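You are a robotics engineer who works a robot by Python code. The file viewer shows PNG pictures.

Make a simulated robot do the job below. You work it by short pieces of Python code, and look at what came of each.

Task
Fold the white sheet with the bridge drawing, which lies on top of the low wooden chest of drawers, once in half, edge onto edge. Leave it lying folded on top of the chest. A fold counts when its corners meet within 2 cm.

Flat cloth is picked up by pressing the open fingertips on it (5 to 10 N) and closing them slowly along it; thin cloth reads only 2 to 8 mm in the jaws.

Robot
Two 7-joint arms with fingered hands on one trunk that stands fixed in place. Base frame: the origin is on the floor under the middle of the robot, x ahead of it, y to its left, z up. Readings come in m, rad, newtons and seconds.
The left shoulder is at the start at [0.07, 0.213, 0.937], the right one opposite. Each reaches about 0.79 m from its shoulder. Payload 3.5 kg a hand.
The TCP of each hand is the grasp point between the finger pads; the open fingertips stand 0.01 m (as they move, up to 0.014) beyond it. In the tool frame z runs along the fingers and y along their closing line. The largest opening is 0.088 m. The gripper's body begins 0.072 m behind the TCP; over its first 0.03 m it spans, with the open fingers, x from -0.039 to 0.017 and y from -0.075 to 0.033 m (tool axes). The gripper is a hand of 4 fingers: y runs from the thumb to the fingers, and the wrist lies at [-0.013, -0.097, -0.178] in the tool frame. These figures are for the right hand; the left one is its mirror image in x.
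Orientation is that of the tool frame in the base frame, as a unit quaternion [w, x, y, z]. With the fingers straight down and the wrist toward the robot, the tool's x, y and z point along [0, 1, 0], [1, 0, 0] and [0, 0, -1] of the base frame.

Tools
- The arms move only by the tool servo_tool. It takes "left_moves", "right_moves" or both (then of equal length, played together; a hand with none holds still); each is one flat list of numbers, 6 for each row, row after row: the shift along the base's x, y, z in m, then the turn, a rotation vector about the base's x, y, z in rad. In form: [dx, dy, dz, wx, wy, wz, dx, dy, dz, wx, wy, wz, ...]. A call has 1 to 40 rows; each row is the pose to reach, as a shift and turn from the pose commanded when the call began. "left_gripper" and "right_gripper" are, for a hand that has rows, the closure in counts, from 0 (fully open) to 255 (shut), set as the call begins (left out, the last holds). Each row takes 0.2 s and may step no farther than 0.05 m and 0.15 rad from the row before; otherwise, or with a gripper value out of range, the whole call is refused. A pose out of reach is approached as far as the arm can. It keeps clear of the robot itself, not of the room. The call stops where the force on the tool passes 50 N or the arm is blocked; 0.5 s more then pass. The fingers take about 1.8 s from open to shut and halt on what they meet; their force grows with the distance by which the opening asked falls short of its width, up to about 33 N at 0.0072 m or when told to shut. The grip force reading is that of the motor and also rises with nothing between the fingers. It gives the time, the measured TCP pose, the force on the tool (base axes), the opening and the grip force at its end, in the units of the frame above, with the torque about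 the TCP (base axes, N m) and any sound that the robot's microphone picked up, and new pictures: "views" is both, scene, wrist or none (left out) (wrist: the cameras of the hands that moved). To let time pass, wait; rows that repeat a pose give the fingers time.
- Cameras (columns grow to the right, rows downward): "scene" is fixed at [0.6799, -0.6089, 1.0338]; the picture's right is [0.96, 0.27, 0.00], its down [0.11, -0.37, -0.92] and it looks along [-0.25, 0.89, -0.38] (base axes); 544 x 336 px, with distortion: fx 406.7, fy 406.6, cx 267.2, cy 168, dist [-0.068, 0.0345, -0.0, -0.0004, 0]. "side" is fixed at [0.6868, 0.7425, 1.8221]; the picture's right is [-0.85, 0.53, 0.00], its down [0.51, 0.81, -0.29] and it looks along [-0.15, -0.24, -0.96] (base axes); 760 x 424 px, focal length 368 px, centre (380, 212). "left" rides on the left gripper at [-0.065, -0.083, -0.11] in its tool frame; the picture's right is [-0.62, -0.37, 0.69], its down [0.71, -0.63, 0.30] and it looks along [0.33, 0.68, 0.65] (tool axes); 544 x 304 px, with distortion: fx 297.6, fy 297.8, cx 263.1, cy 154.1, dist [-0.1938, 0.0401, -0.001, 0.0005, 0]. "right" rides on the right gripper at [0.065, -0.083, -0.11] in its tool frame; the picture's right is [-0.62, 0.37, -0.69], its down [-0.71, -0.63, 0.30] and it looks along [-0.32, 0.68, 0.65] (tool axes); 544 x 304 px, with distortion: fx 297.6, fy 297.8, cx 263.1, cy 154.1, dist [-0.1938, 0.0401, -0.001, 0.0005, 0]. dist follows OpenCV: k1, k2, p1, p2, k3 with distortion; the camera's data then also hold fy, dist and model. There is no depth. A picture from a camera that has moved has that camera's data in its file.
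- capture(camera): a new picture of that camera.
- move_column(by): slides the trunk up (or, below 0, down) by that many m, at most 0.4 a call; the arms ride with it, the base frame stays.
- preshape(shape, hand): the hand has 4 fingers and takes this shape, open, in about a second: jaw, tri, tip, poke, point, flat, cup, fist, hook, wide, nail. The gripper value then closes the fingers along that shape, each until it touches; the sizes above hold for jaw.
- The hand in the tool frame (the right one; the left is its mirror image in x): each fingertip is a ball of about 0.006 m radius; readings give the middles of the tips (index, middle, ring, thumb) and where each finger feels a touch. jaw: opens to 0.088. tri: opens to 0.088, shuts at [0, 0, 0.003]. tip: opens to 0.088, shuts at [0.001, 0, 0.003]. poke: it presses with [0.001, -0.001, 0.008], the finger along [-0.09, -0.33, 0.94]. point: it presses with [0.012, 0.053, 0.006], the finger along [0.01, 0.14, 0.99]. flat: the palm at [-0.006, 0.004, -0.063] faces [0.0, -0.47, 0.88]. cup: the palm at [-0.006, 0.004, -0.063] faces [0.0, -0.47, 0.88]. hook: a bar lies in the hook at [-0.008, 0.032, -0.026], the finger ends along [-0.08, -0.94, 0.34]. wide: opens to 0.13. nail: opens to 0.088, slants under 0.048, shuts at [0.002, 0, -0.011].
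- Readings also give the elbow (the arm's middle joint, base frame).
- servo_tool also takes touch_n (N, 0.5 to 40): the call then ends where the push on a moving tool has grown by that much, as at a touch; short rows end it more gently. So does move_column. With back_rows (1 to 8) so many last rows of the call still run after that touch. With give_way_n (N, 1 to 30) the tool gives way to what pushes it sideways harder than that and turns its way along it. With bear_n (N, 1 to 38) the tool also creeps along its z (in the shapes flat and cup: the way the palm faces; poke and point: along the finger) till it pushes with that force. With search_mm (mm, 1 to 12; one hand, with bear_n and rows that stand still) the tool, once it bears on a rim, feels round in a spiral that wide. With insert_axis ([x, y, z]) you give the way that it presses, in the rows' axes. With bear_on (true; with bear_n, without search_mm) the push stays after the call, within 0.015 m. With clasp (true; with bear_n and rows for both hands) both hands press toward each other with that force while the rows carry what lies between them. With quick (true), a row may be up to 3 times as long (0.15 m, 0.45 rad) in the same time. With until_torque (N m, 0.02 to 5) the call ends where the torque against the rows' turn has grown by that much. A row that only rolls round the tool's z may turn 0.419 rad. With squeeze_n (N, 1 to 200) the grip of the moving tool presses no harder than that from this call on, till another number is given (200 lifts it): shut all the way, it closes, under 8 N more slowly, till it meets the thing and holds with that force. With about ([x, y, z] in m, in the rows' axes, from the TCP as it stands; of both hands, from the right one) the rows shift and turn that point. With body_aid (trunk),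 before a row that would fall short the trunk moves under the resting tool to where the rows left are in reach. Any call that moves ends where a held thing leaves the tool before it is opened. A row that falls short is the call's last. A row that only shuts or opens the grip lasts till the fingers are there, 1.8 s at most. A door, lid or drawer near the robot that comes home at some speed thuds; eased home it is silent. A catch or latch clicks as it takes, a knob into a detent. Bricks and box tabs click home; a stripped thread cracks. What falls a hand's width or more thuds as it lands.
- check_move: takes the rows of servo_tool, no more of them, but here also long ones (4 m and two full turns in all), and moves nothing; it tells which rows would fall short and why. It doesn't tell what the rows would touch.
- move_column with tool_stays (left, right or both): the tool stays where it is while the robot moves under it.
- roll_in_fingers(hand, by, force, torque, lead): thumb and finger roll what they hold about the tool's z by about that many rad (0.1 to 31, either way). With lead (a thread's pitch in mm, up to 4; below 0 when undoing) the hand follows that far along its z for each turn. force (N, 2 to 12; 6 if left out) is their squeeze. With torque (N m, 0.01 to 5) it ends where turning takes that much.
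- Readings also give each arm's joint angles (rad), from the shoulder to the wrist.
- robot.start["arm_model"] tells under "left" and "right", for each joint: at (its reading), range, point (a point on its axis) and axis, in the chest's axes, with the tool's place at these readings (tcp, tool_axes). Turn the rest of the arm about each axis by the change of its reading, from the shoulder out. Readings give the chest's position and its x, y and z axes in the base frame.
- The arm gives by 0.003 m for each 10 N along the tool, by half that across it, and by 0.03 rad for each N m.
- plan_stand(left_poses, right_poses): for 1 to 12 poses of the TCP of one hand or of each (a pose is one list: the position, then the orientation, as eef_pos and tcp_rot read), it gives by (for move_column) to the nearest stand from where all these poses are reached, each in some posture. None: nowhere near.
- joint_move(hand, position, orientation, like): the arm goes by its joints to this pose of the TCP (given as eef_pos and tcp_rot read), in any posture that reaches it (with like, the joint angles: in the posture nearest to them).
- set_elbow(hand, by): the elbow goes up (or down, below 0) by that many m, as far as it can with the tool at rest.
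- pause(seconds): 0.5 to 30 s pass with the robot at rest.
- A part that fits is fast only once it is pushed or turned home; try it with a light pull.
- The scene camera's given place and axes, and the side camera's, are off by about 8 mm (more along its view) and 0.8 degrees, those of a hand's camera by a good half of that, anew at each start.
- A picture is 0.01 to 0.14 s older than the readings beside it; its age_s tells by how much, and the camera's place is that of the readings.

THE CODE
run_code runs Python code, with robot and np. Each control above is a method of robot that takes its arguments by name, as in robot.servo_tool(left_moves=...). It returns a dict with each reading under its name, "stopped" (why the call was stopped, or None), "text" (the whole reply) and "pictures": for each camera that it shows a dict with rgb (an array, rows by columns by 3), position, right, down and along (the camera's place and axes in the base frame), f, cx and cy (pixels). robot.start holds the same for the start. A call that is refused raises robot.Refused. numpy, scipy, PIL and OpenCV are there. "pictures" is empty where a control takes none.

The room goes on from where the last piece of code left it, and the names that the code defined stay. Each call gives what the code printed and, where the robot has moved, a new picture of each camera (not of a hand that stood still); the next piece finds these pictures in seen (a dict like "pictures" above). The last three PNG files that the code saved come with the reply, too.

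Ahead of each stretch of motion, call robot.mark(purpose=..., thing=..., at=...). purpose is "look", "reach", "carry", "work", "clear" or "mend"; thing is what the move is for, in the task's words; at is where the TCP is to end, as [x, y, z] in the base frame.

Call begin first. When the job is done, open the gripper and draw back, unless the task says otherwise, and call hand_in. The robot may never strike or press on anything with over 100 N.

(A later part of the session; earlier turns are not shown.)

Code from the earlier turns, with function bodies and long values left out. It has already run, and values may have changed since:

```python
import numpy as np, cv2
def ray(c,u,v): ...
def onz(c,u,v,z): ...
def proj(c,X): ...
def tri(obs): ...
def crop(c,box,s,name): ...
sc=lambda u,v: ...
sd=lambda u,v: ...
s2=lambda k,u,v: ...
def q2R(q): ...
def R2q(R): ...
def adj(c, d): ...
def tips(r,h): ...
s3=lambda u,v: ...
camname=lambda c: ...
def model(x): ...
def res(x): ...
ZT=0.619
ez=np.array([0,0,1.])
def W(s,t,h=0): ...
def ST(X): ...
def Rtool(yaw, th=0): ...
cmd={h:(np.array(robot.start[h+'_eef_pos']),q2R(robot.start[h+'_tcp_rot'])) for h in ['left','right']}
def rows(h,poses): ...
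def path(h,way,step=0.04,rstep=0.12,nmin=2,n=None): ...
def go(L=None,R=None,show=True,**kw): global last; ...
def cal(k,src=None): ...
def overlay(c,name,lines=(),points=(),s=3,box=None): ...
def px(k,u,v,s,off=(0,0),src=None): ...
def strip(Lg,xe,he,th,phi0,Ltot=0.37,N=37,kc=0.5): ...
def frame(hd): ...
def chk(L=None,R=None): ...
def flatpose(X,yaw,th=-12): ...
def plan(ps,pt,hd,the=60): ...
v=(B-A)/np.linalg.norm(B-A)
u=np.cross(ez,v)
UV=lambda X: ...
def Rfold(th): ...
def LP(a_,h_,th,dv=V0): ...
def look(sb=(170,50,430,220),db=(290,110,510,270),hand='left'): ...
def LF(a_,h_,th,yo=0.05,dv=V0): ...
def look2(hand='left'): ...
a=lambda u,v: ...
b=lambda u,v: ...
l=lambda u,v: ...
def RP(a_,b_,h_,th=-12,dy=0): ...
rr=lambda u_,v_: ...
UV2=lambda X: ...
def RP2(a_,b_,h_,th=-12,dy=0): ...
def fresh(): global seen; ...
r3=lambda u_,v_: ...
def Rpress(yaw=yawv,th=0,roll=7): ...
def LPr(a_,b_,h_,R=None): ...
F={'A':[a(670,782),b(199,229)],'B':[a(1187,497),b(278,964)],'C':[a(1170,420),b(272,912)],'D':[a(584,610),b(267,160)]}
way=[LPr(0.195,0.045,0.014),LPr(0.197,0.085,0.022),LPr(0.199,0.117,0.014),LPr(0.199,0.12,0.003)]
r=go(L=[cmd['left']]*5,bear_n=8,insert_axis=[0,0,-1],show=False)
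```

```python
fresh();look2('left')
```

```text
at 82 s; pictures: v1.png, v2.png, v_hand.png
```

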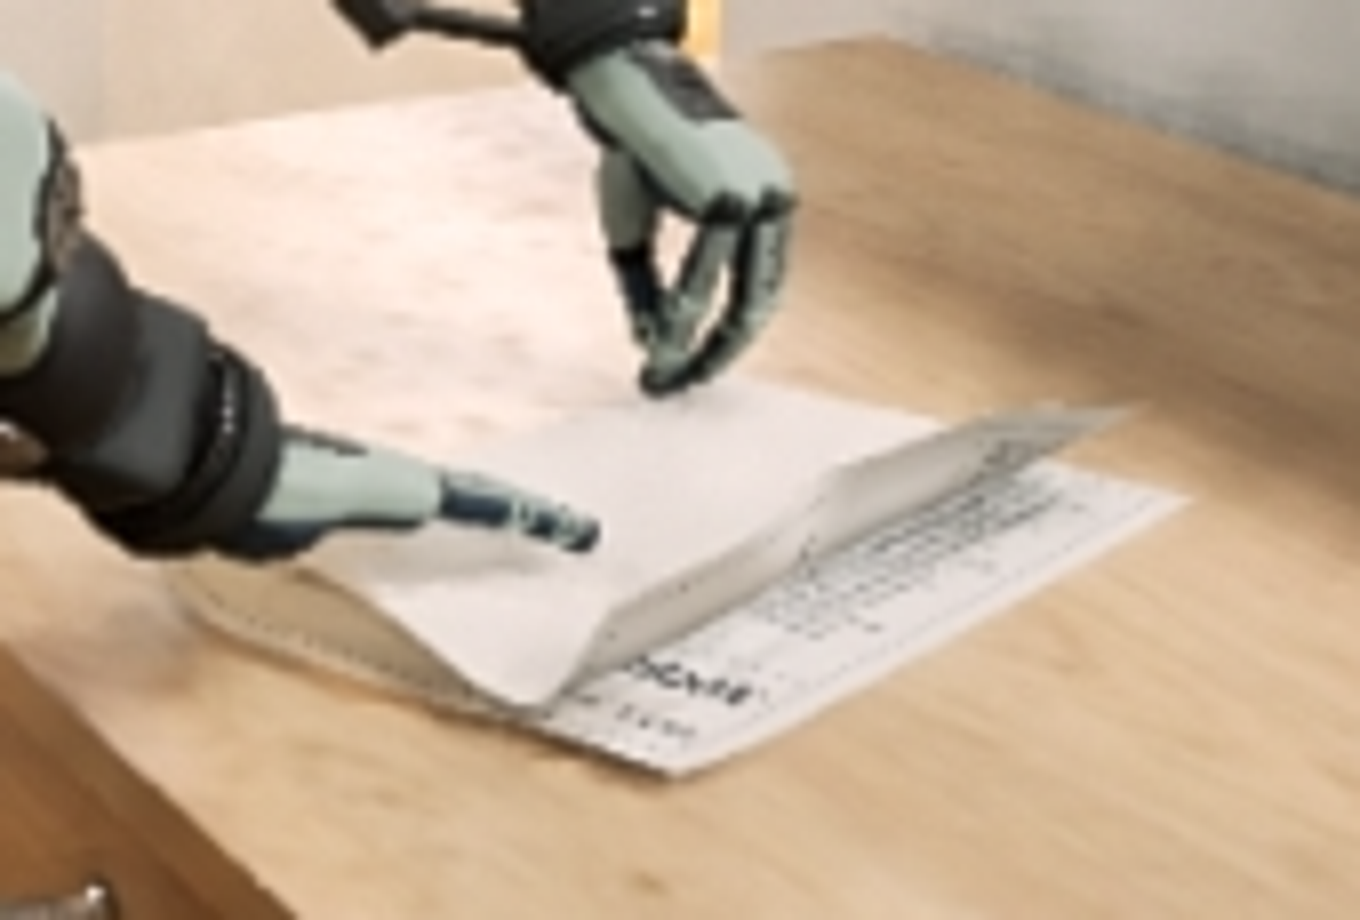

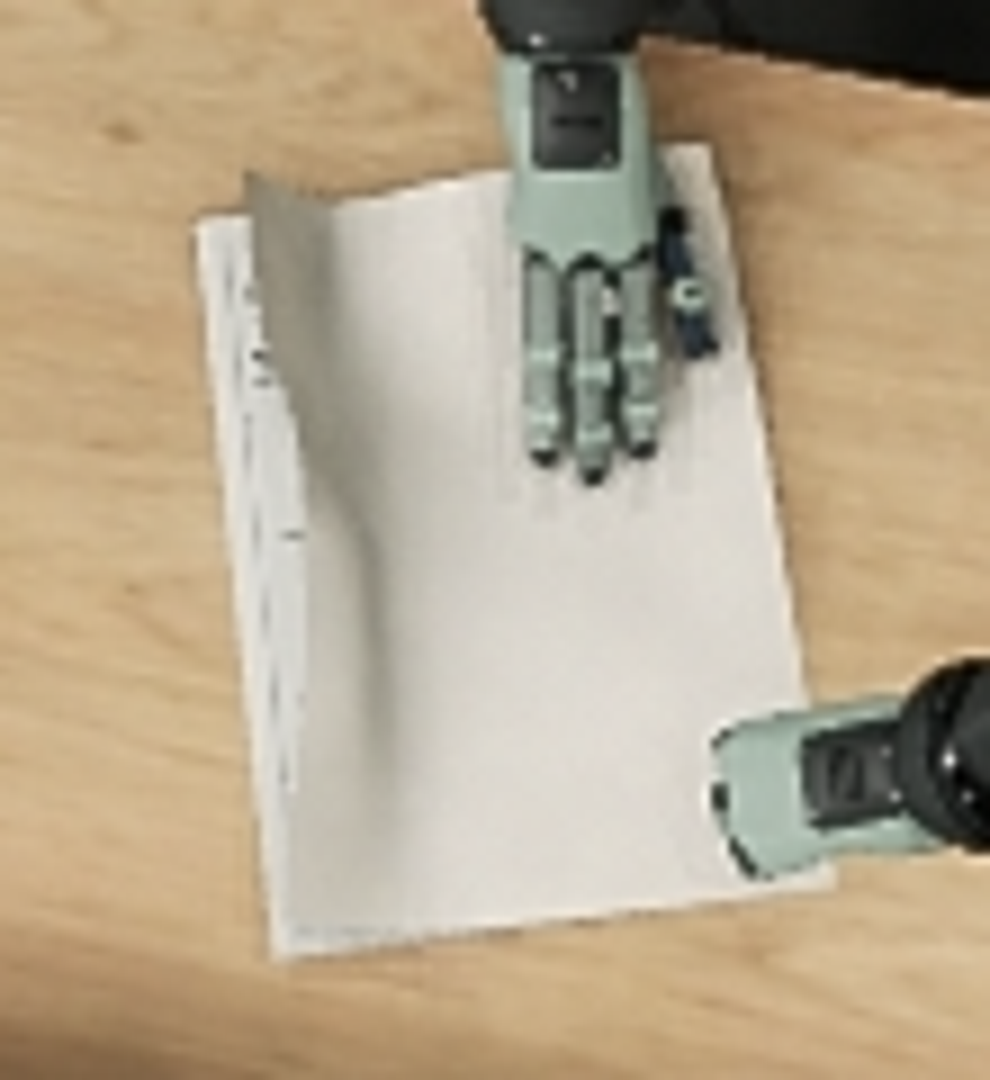

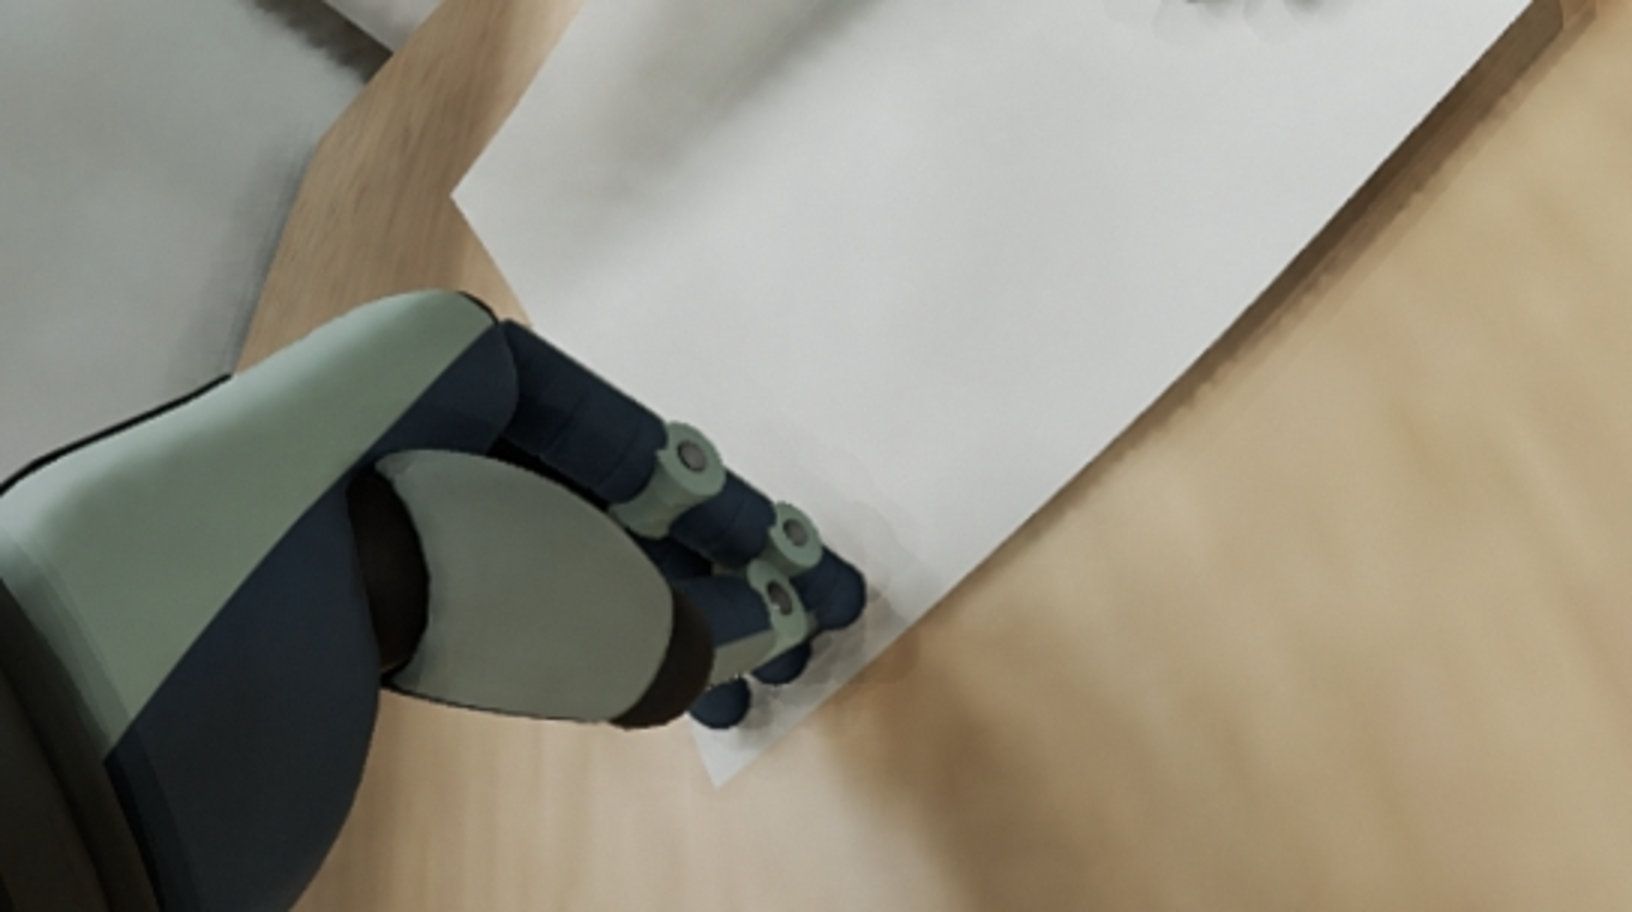

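```python
way=[RP2(0.135,-0.025,0.006),RP2(0.09,-0.035,0.006),RP2(0.034,-0.045,0.005)]
c=chk(None,way);print(c)
robot.mark(purpose='work',thing='white sheet with the bridge drawing',at=[float(q) for q in way[-1][0]])
r=go(R=path('right',way,step=0.011),show=False)
r=go(R=[cmd['right']]*4,bear_n=5,bear_on=True,insert_axis=[0,0,-1],show=False)
print(np.round(UV2(tips(r,'right')),4),r['right_ft_force'],r['left_ft_force'],r['stopped'])
```

```text
every row is in reach
[[ 0.0519 -0.0514  0.0087]
 [ 0.0319 -0.0435  0.0063]
 [ 0.015  -0.0527  0.0091]
 [ 0.0783 -0.0874  0.0175]] [-0.8, 0.3, 3.2] [0.6, -0.7, 8.4] None
at 88 s; pictures: scene, right, side
```

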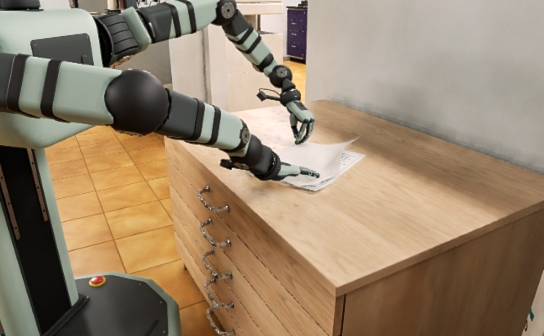

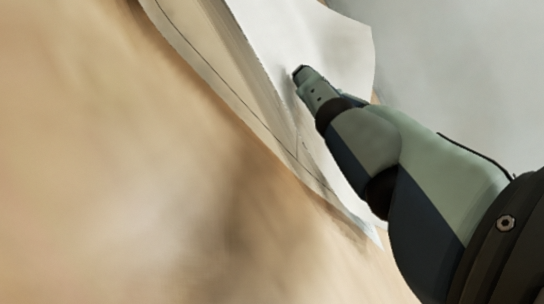

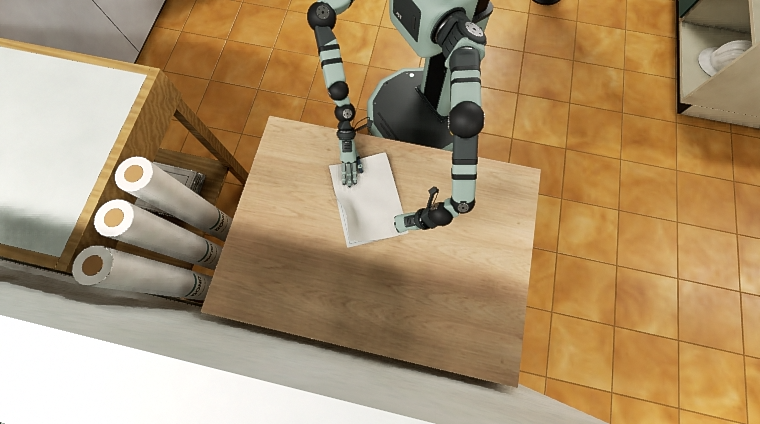

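```python
fresh();look2('left')
```

```text
at 90 s; pictures: v1.png, v2.png, v_hand.png
```

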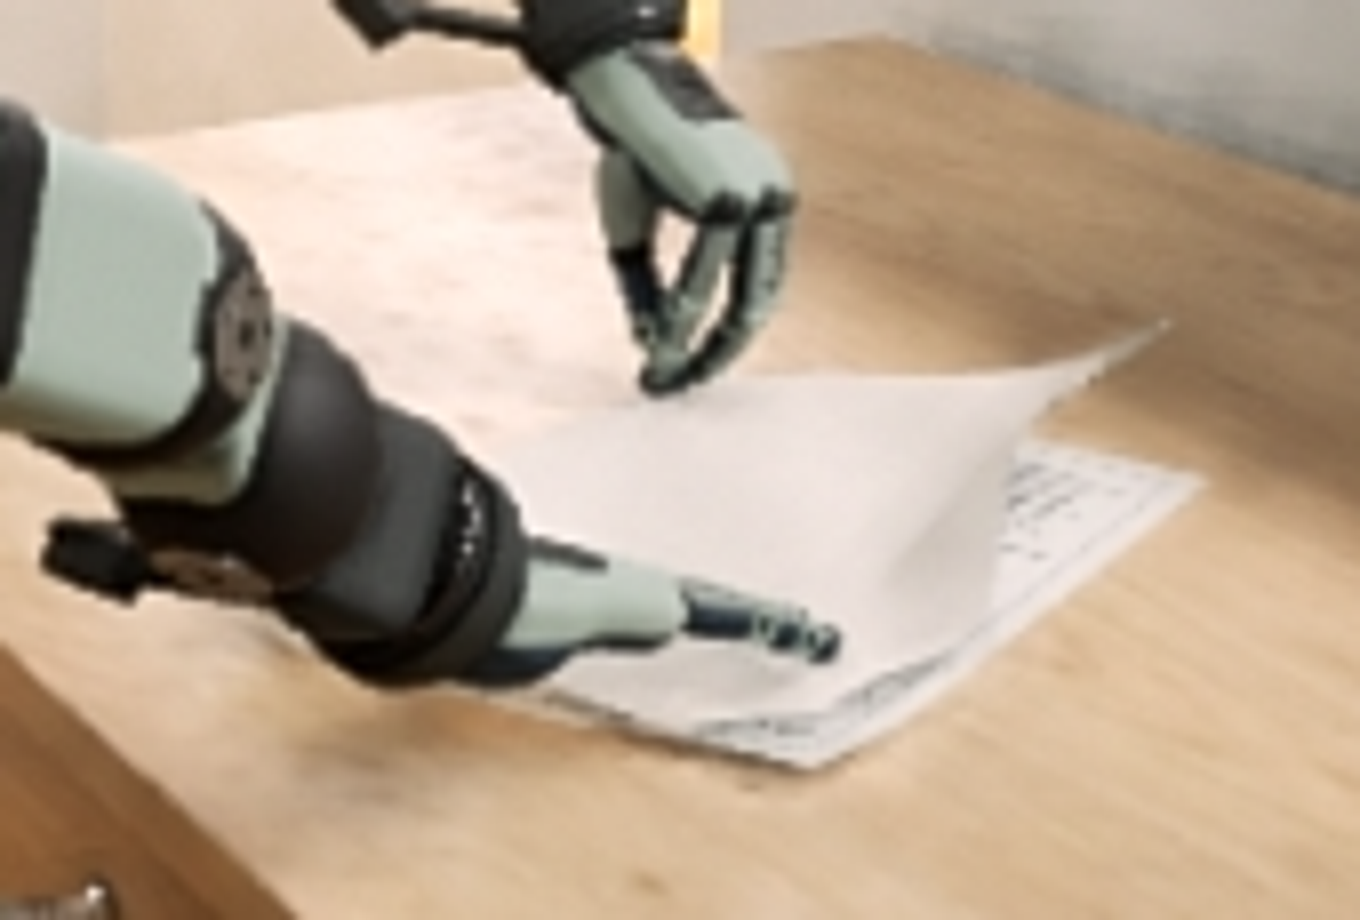

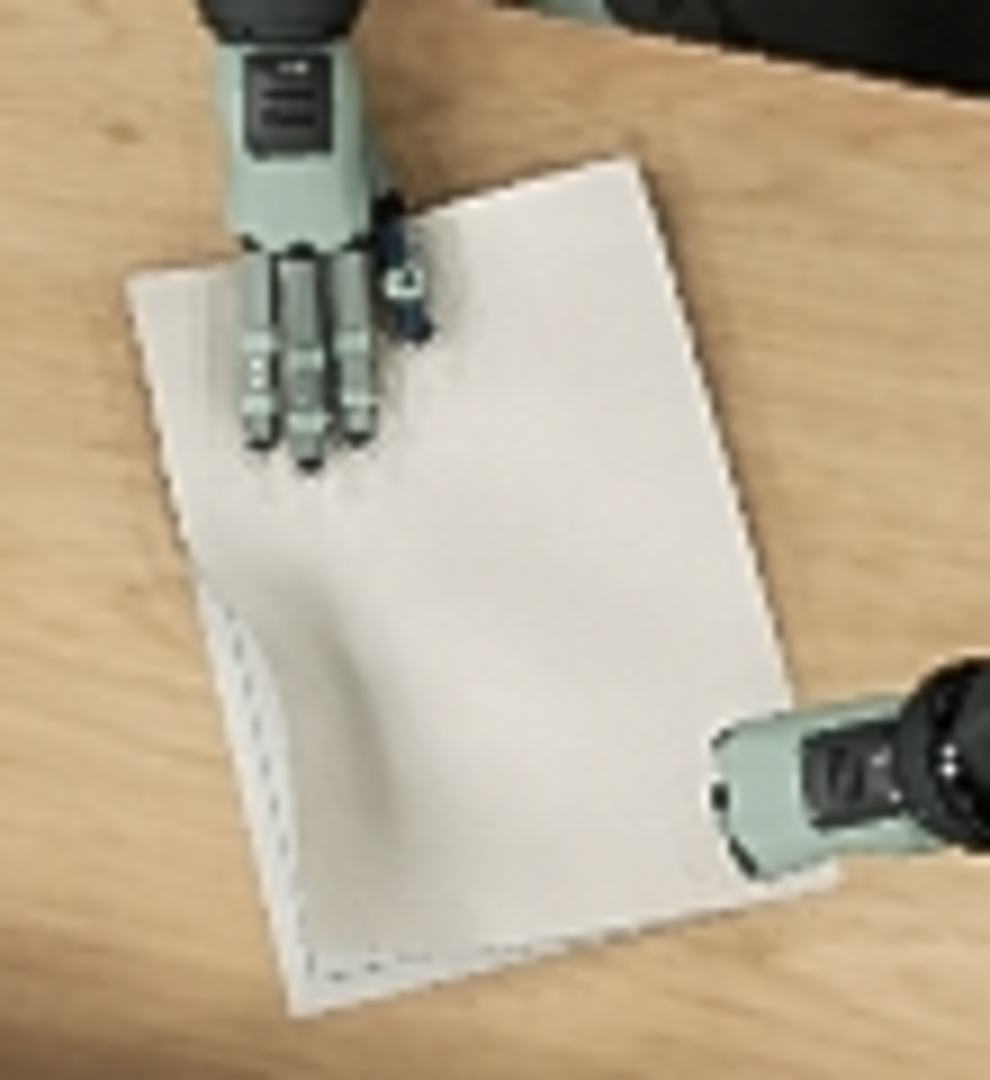

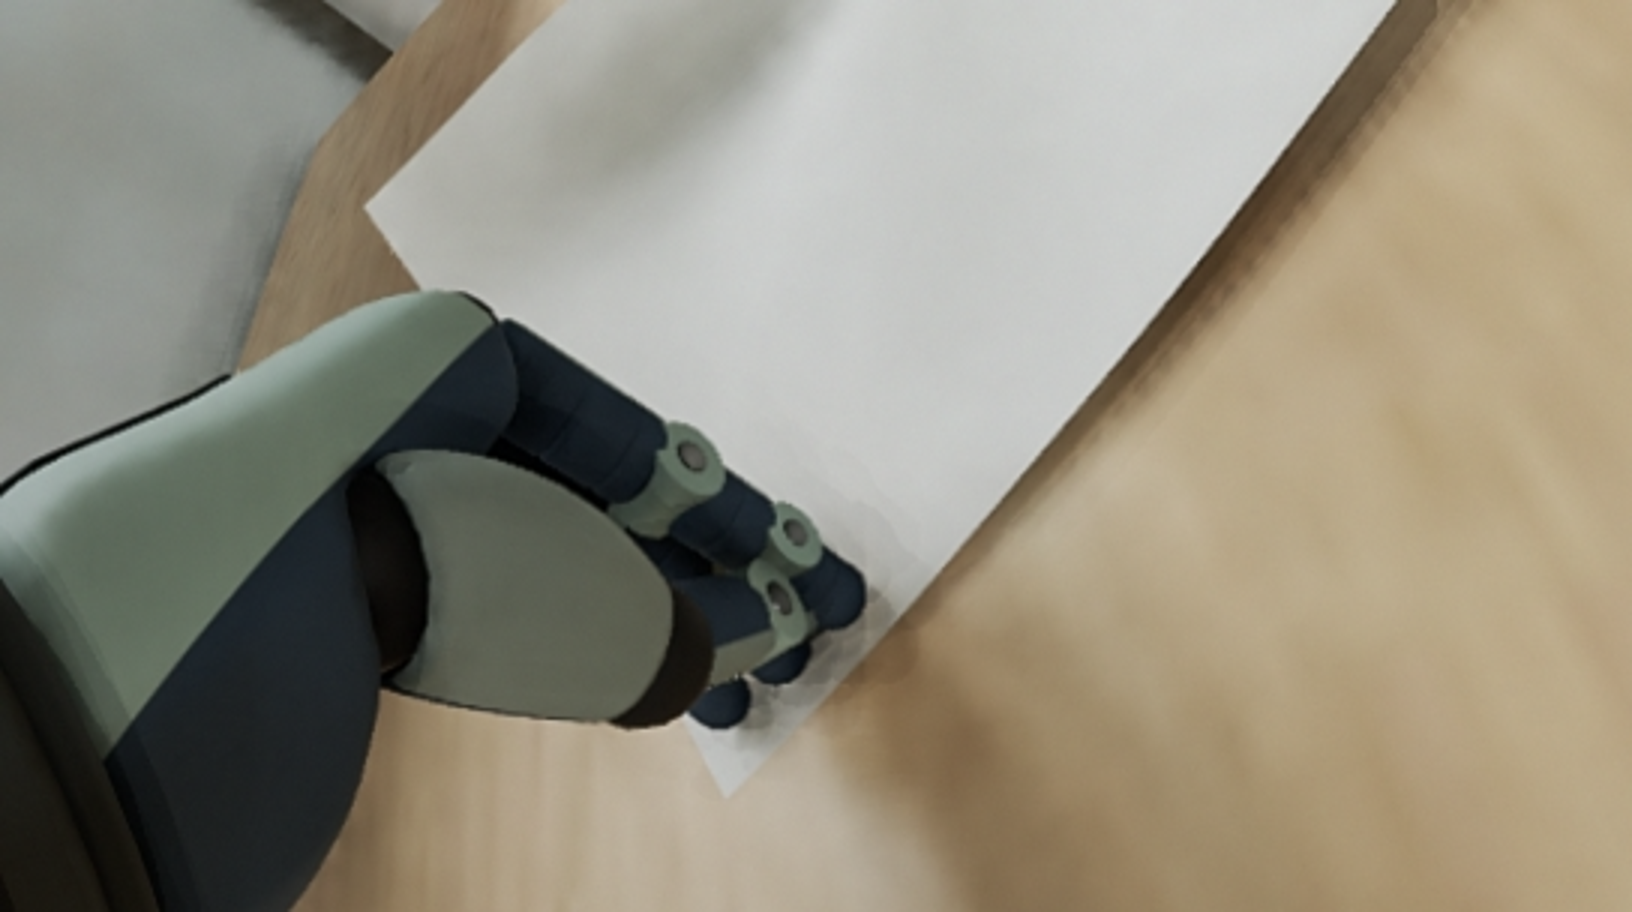

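```python
F={'A':[a(814,773),b(126,280)],'B':[a(1211,478),b(292,1017)],'C':[a(1174,317),b(297,940),l(364,207)]}
A2=tri(F['A'])[0];B2=tri(F['B'])[0];A2[2]=B2[2]=ZT
v2=(B2-A2)/np.linalg.norm(B2-A2);u2=np.cross(ez,v2);M2=(A2+B2)/2;print(np.degrees(np.arctan2(u2@v,u2@u)),ST(A2),ST(B2))
for k,o in F.items():
    X,e=tri(o);print(k,np.round(UV2(X),4),e)
for uv in [(727,798),(950,555),(1170,295),(1395,0)]: print(np.round(UV2(onz(*l(*uv),ZT+0.003)),4))
for uv in [(843,880),(775,640),(700,370),(634,156)]: print(np.round(UV2(onz(*b(*uv),ZT+0.005)),4))
print(np.round(UV2(tips(r,'right')),4))
yawv=np.degrees(np.arctan2(-u2[1],-u2[0]));Rp2=Rpress(yawv)
w1=[(cmd['left'][0]+ez*0.014,cmd['left'][1]),LPr(0.195,0.04,0.025,Rp2),LPr(0.196,-0.032,0.024,Rp2),LPr(0.198,-0.035,0.003,Rp2)]
w2=[LPr(0.198,-0.04,0.016,Rp2),LPr(0.195,-0.08,0.03,Rp2),LPr(0.195,-0.115,0.024,Rp2),LPr(0.197,-0.118,0.003,Rp2)]
print(chk(w1+w2))
```

```text
-10.007422486355514 [0.26899749 0.15321572 0.        ] [0.40288991 0.42068207 0.        ]
A [-0.     -0.1496  0.0088] [np.float64(0.0005), np.float64(0.0005)]
B [-0.      0.1496  0.0005] [np.float64(0.0008), np.float64(0.0008)]
C [0.0122 0.136  0.0606] [np.float64(0.0023), np.float64(0.0024), np.float64(0.0005)]
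[0.21   0.1459 0.003 ]
[0.2083 0.0863 0.003 ]
[0.2061 0.0302 0.003 ]
[ 0.2023 -0.0381  0.003 ]
[0.209  0.1504 0.005 ]
[0.2087 0.054  0.005 ]
[ 0.2089 -0.0595  0.005 ]
[ 0.2066 -0.1542  0.005 ]
[[ 0.0766 -0.0674  0.0087]
 [ 0.0558 -0.0619  0.0063]
 [ 0.0401 -0.0731  0.0091]
 [ 0.1072 -0.0998  0.0175]]
every row is in reach
at 93 s; pictures: scene, side
```

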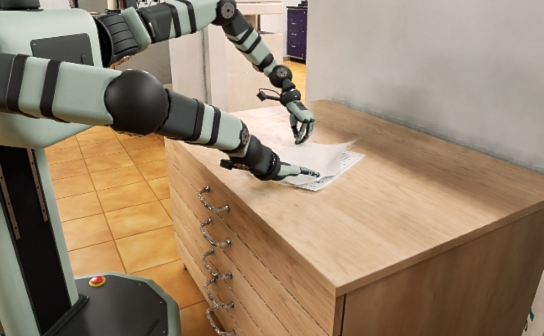

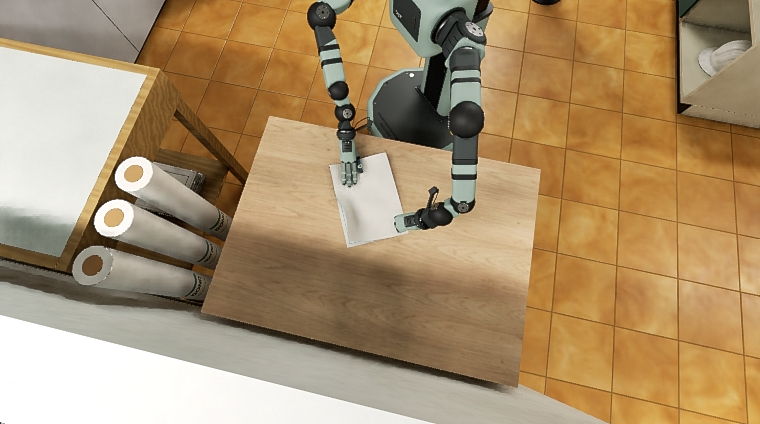

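```python
robot.mark(purpose='work',thing='white sheet with the bridge drawing',at=[float(q) for q in LPr(0.197,-0.118,0,Rp2)[0]])
for w in (w1,w2):
    r=go(L=path('left',w,step=0.018),show=False)
    r=go(L=[cmd['left']]*5,bear_n=8,insert_axis=[0,0,-1],show=False)
    print(np.round(UV2(tips(r,'left')),4),r['left_ft_force'],r['right_ft_force'],r['stopped'])
```

```text
[[ 0.1982 -0.0493  0.0113]
 [ 0.1972 -0.0343  0.0082]
 [ 0.1974 -0.0209  0.0095]
 [ 0.1922 -0.0409  0.0134]] [2.5, -2.1, 9.4] [0.3, 1.3, 3.5] None
[[ 0.197  -0.1355  0.0126]
 [ 0.1983 -0.1202  0.0092]
 [ 0.198  -0.1075  0.0106]
 [ 0.1919 -0.1281  0.0145]] [1.6, -2.2, 7.2] [-1.0, -0.7, 5.6] None
at 100 s; pictures: scene, left, side
```

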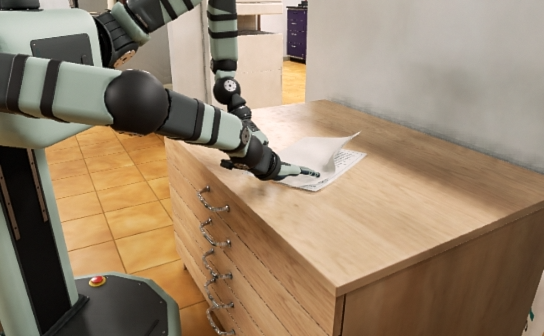

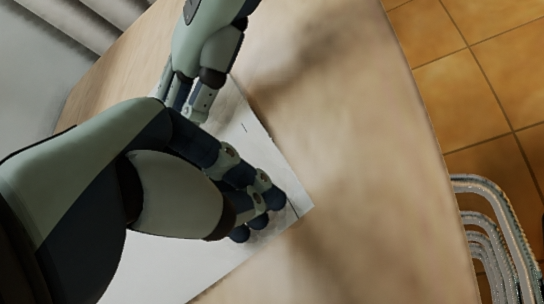

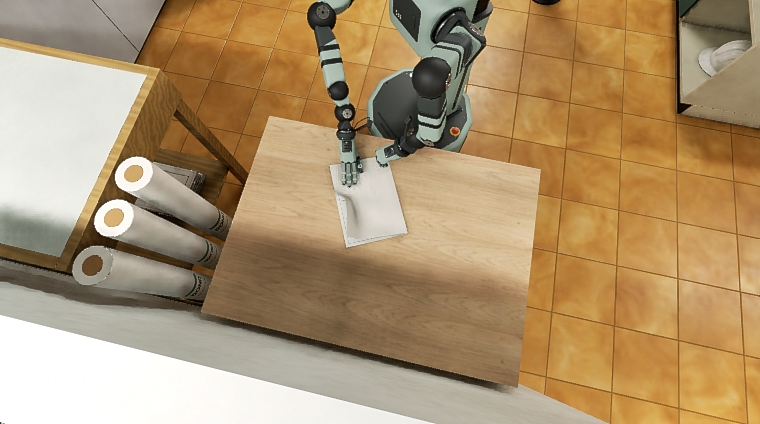

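```python
fresh();look2('right')
```

```text
at 103 s; pictures: v1.png, v2.png, v_hand.png
```

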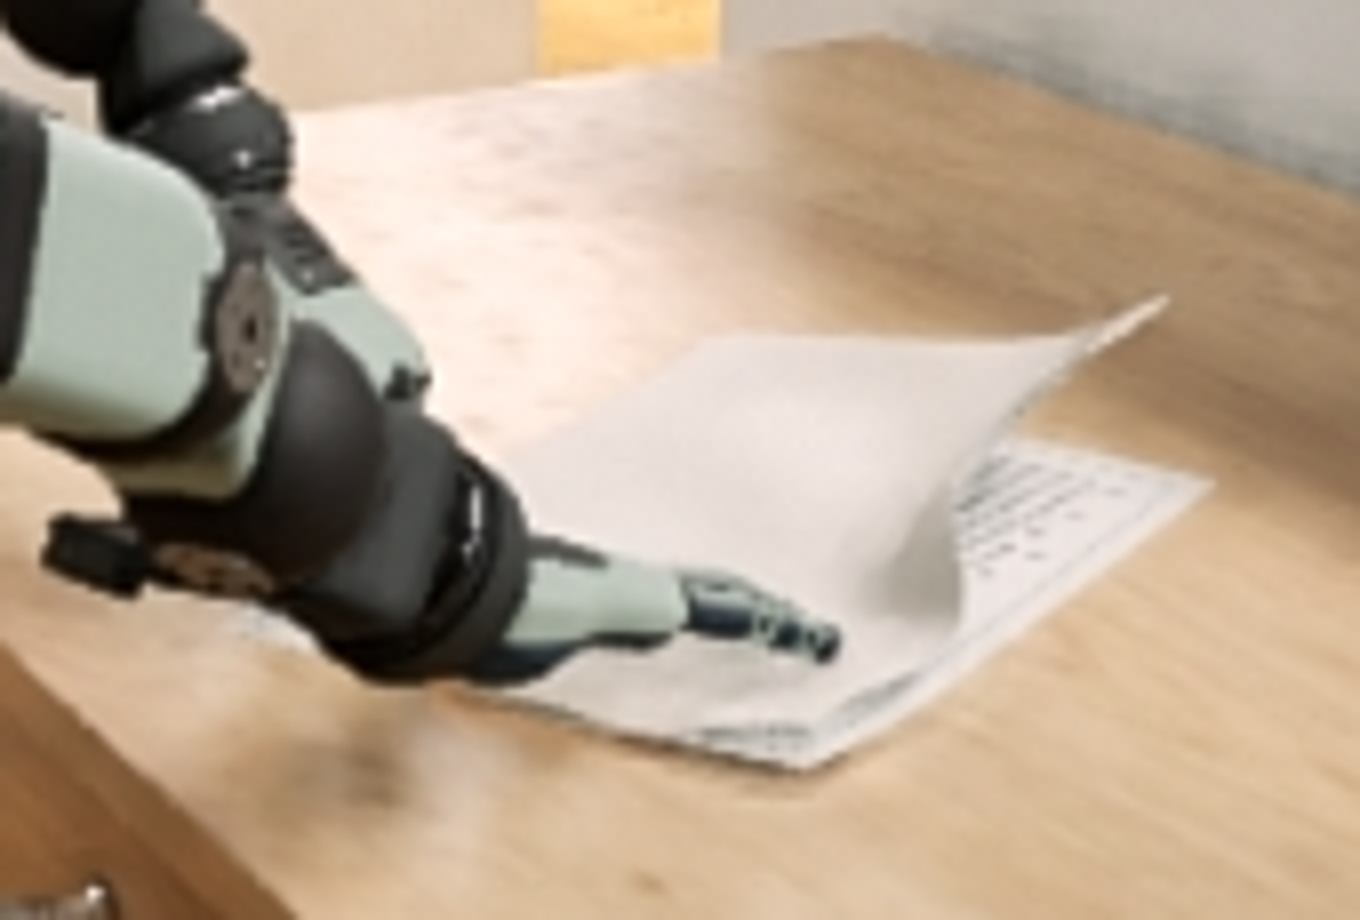

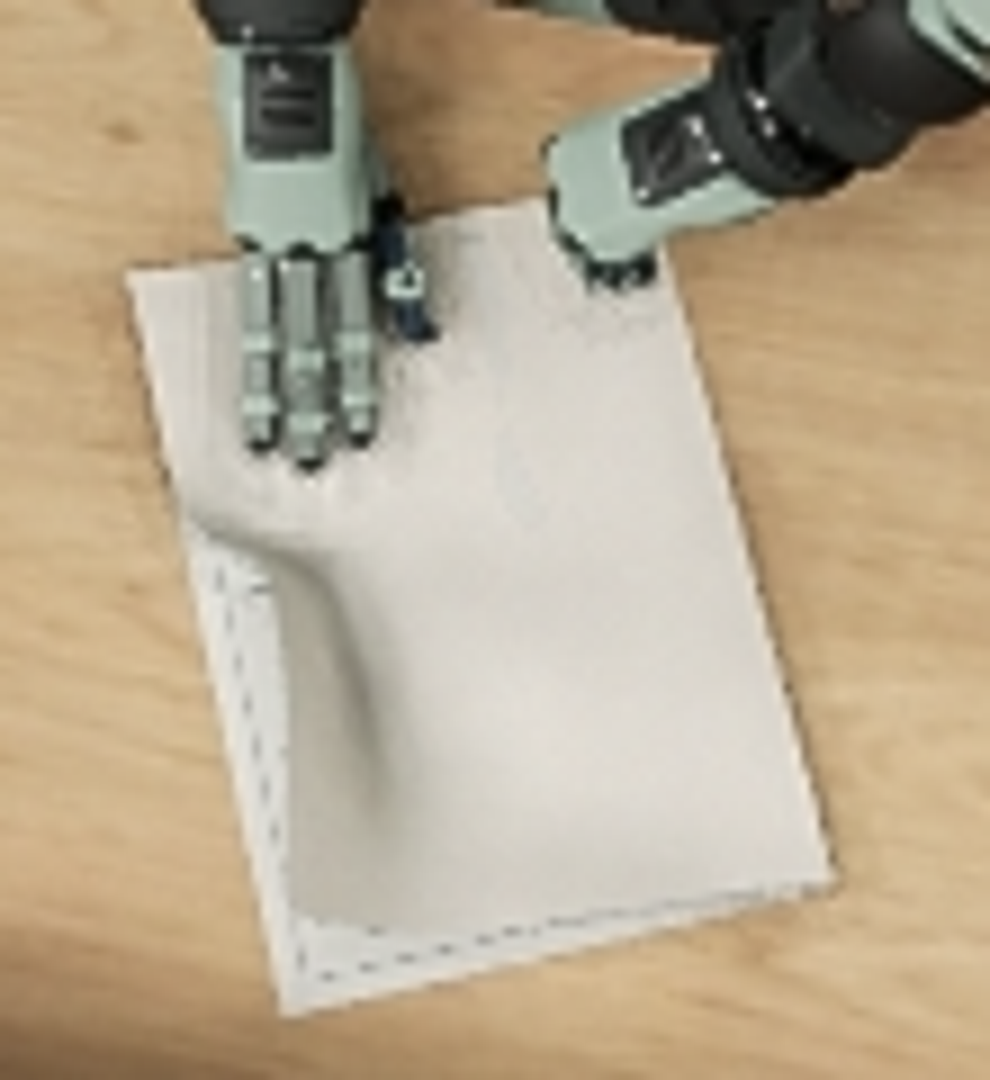

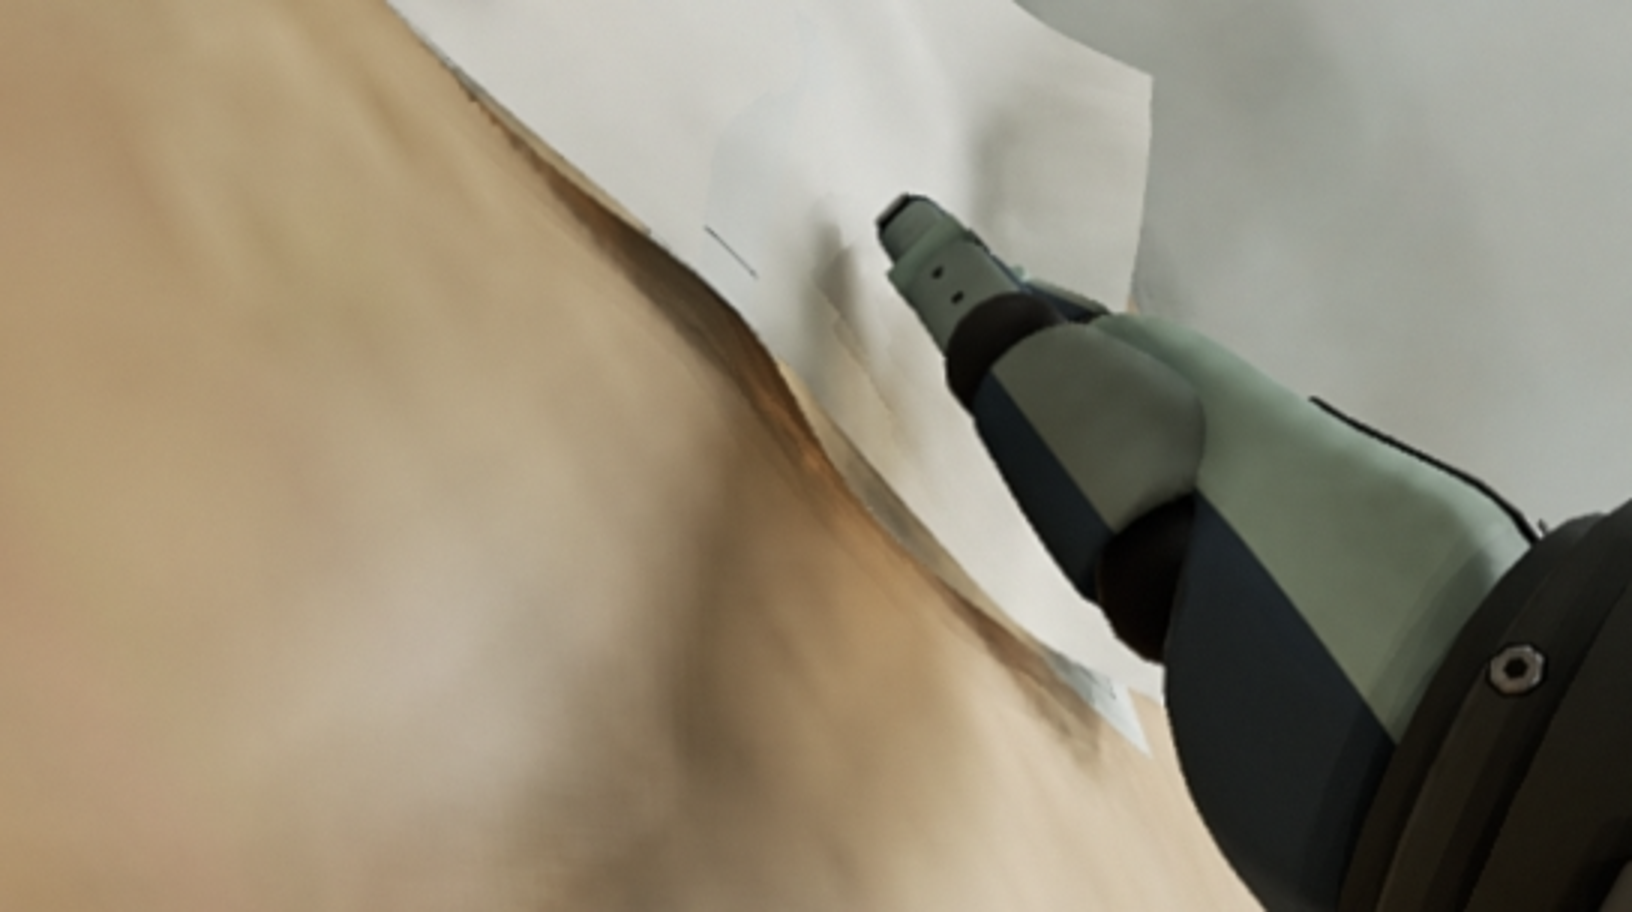

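```python
F={'A':[a(810,773),b(127,273)],'B':[a(1217,484),b(281,1018)],'C':[a(1170,295),b(292,908),r3(1152,75)]}
for k,o in F.items():
    X,e=tri(o);print(k,np.round(UV2(X),4),e)
for uv in [(320,575),(355,660),(375,760)]: print('kink',np.round(UV2(onz(*b(*uv),ZT+0.015)),4))
way=[(cmd['left'][0]+ez*0.018,cmd['left'][1]),LPr(0.15,-0.03,0.05,Rp2),LPr(0.095,0.03,0.05,Rp2),LPr(0.068,0.035,0.02,Rp2),LPr(0.052,0.035,0.006,Rp2),LPr(0.036,0.035,0.004,Rp2)]
c=chk(way);print(c)
if 'every' in c:
    robot.mark(purpose='mend',thing='white sheet with the bridge drawing',at=[float(q) for q in way[-1][0]])
    r=go(L=path('left',way,step=0.016),show=False)
    r=go(L=[cmd['left']]*6,bear_n=9,insert_axis=[0,0,-1],show=False)
    print(np.round(UV2(tips(r,'left')),4),r['left_ft_force'],r['right_ft_force'],r['stopped'])
```

```text
A [ 0.0006 -0.1518  0.0096] [np.float64(0.0009), np.float64(0.0009)]
B [-0.0035  0.1485 -0.0007] [np.float64(0.0014), np.float64(0.0014)]
C [0.0131 0.1275 0.0741] [np.float64(0.003), np.float64(0.002), np.float64(0.0035)]
kink [ 0.0472 -0.0101  0.015 ]
kink [0.0526 0.026  0.015 ]
kink [0.0511 0.0658 0.015 ]
every row is in reach
[[0.0377 0.0214 0.0105]
 [0.0369 0.0332 0.009 ]
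 [0.0378 0.0496 0.0103]
 [0.0325 0.0272 0.0126]] [-0.7, 1.8, 8.1] [-0.2, -2.0, 4.9] None
at 111 s; pictures: scene, left, side
```

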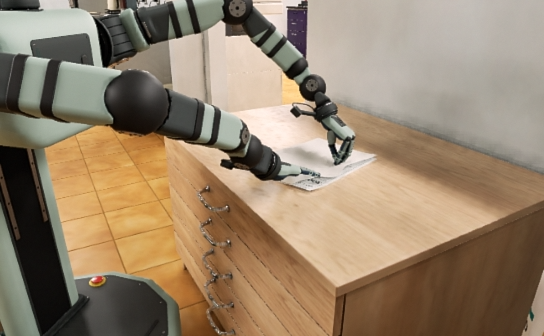

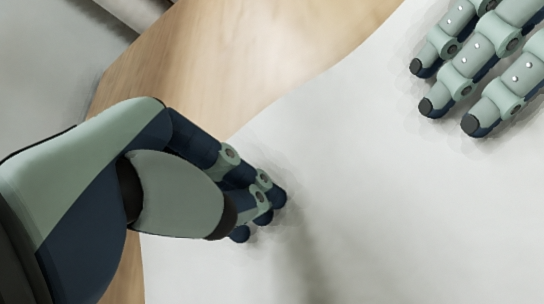

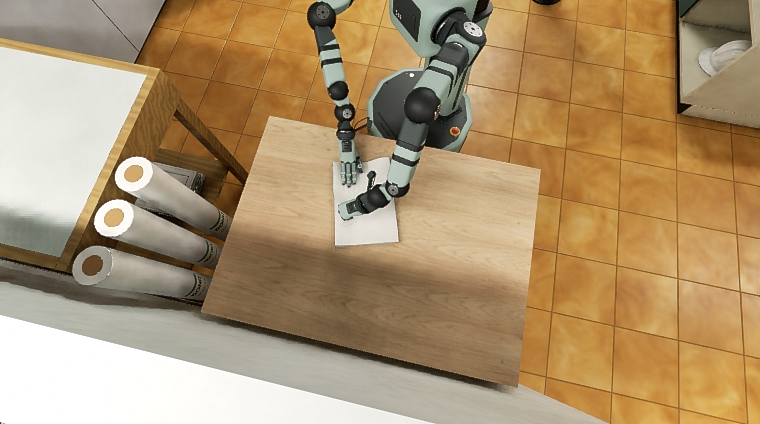

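```python
fresh();look2('left')
```

```text
at 113 s; pictures: v1.png, v2.png, v_hand.png
```

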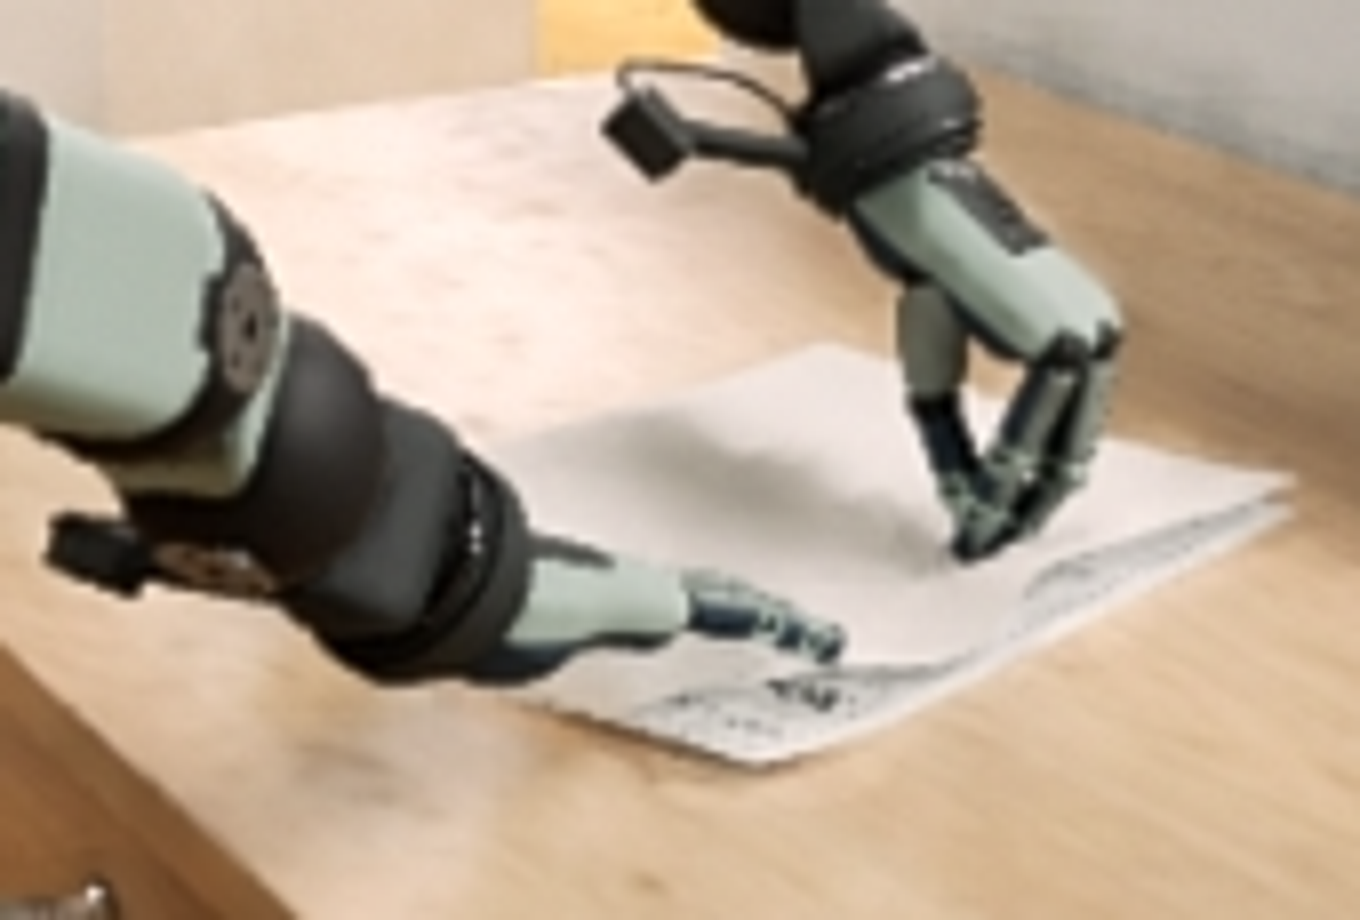

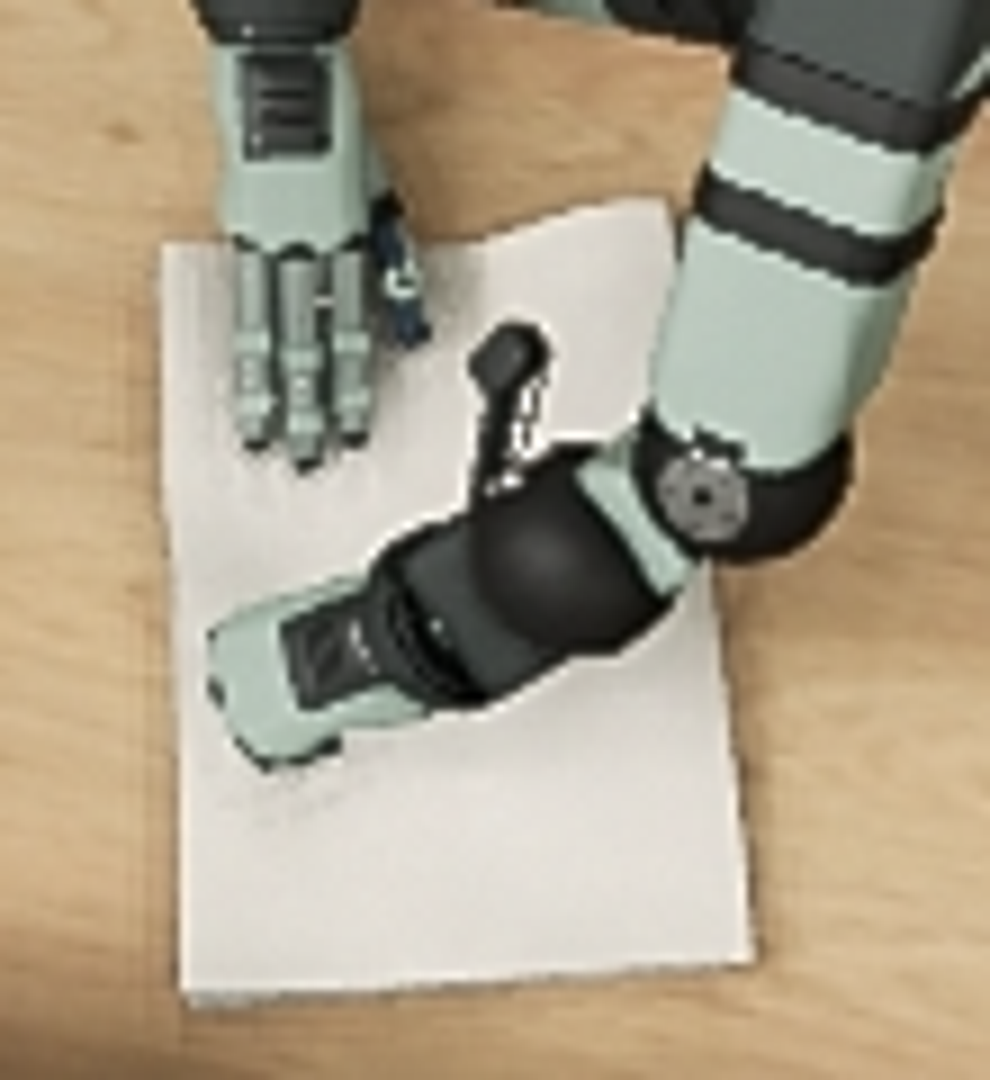

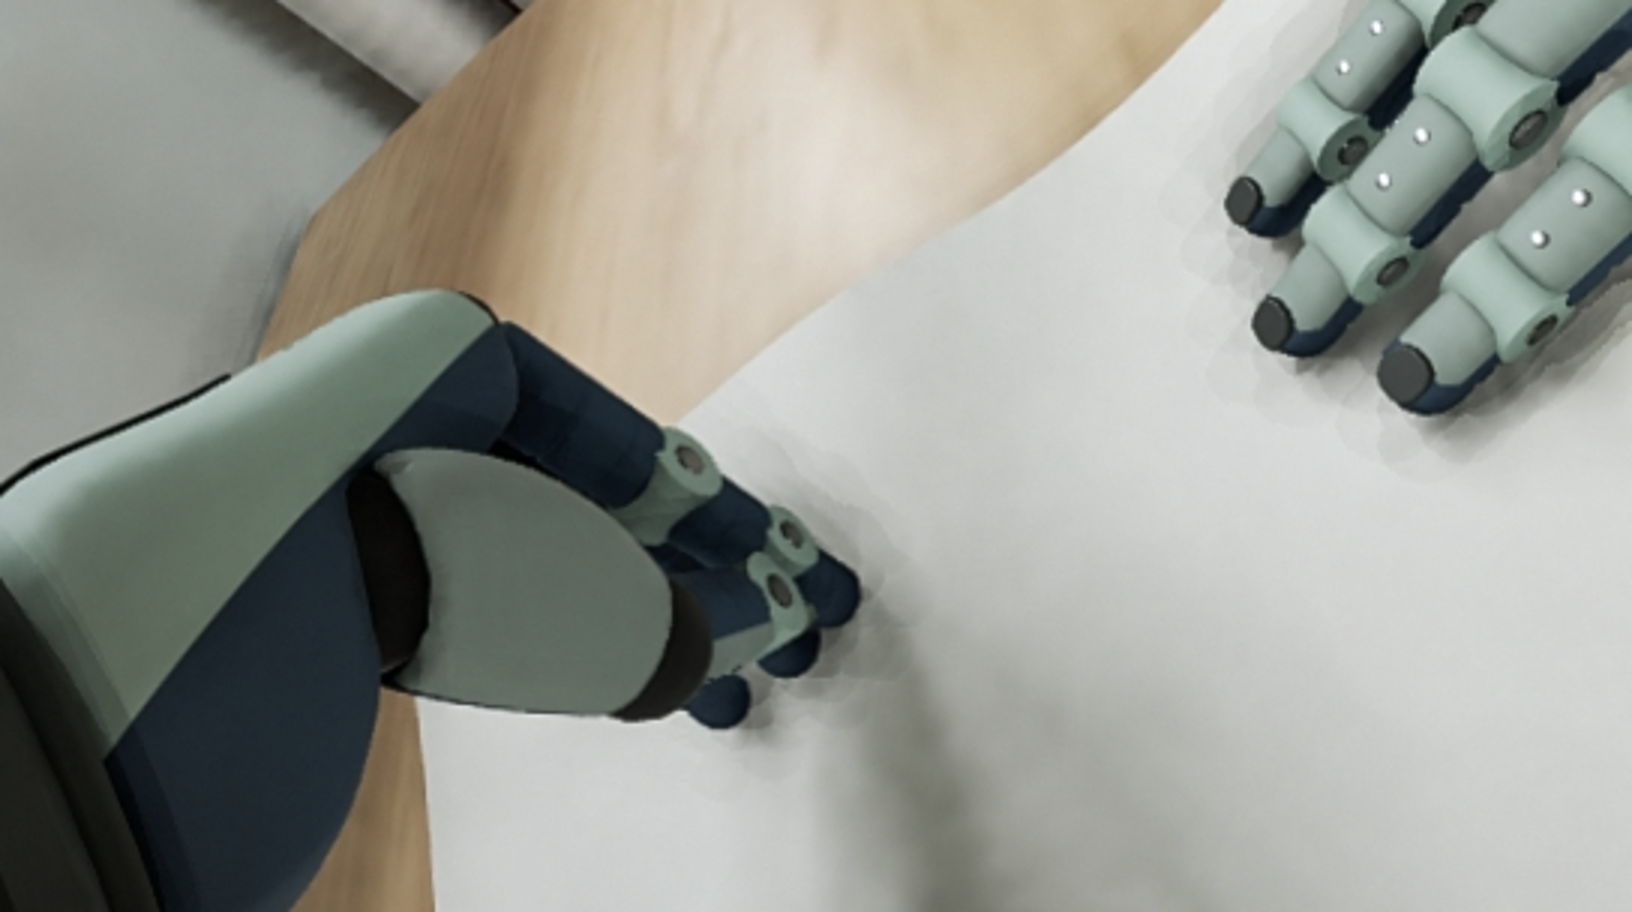

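```python
pl,Rl=cmd['left'];pr_,Rr=cmd['right']
robot.mark(purpose='clear',thing='white sheet with the bridge drawing',at=[float(q) for q in pl+ez*0.075+u2*0.02])
n=8
r=go(L=path('left',[(pl+ez*0.03,Rl),(pl+ez*0.075+u2*0.02,Rl)],n=n),R=path('right',[(pr_+ez*0.03,Rr),(pr_+ez*0.07-v2*0.03,Rr)],n=n),show=False)
```

```text
at 116 s; pictures: scene, right, left, side
```

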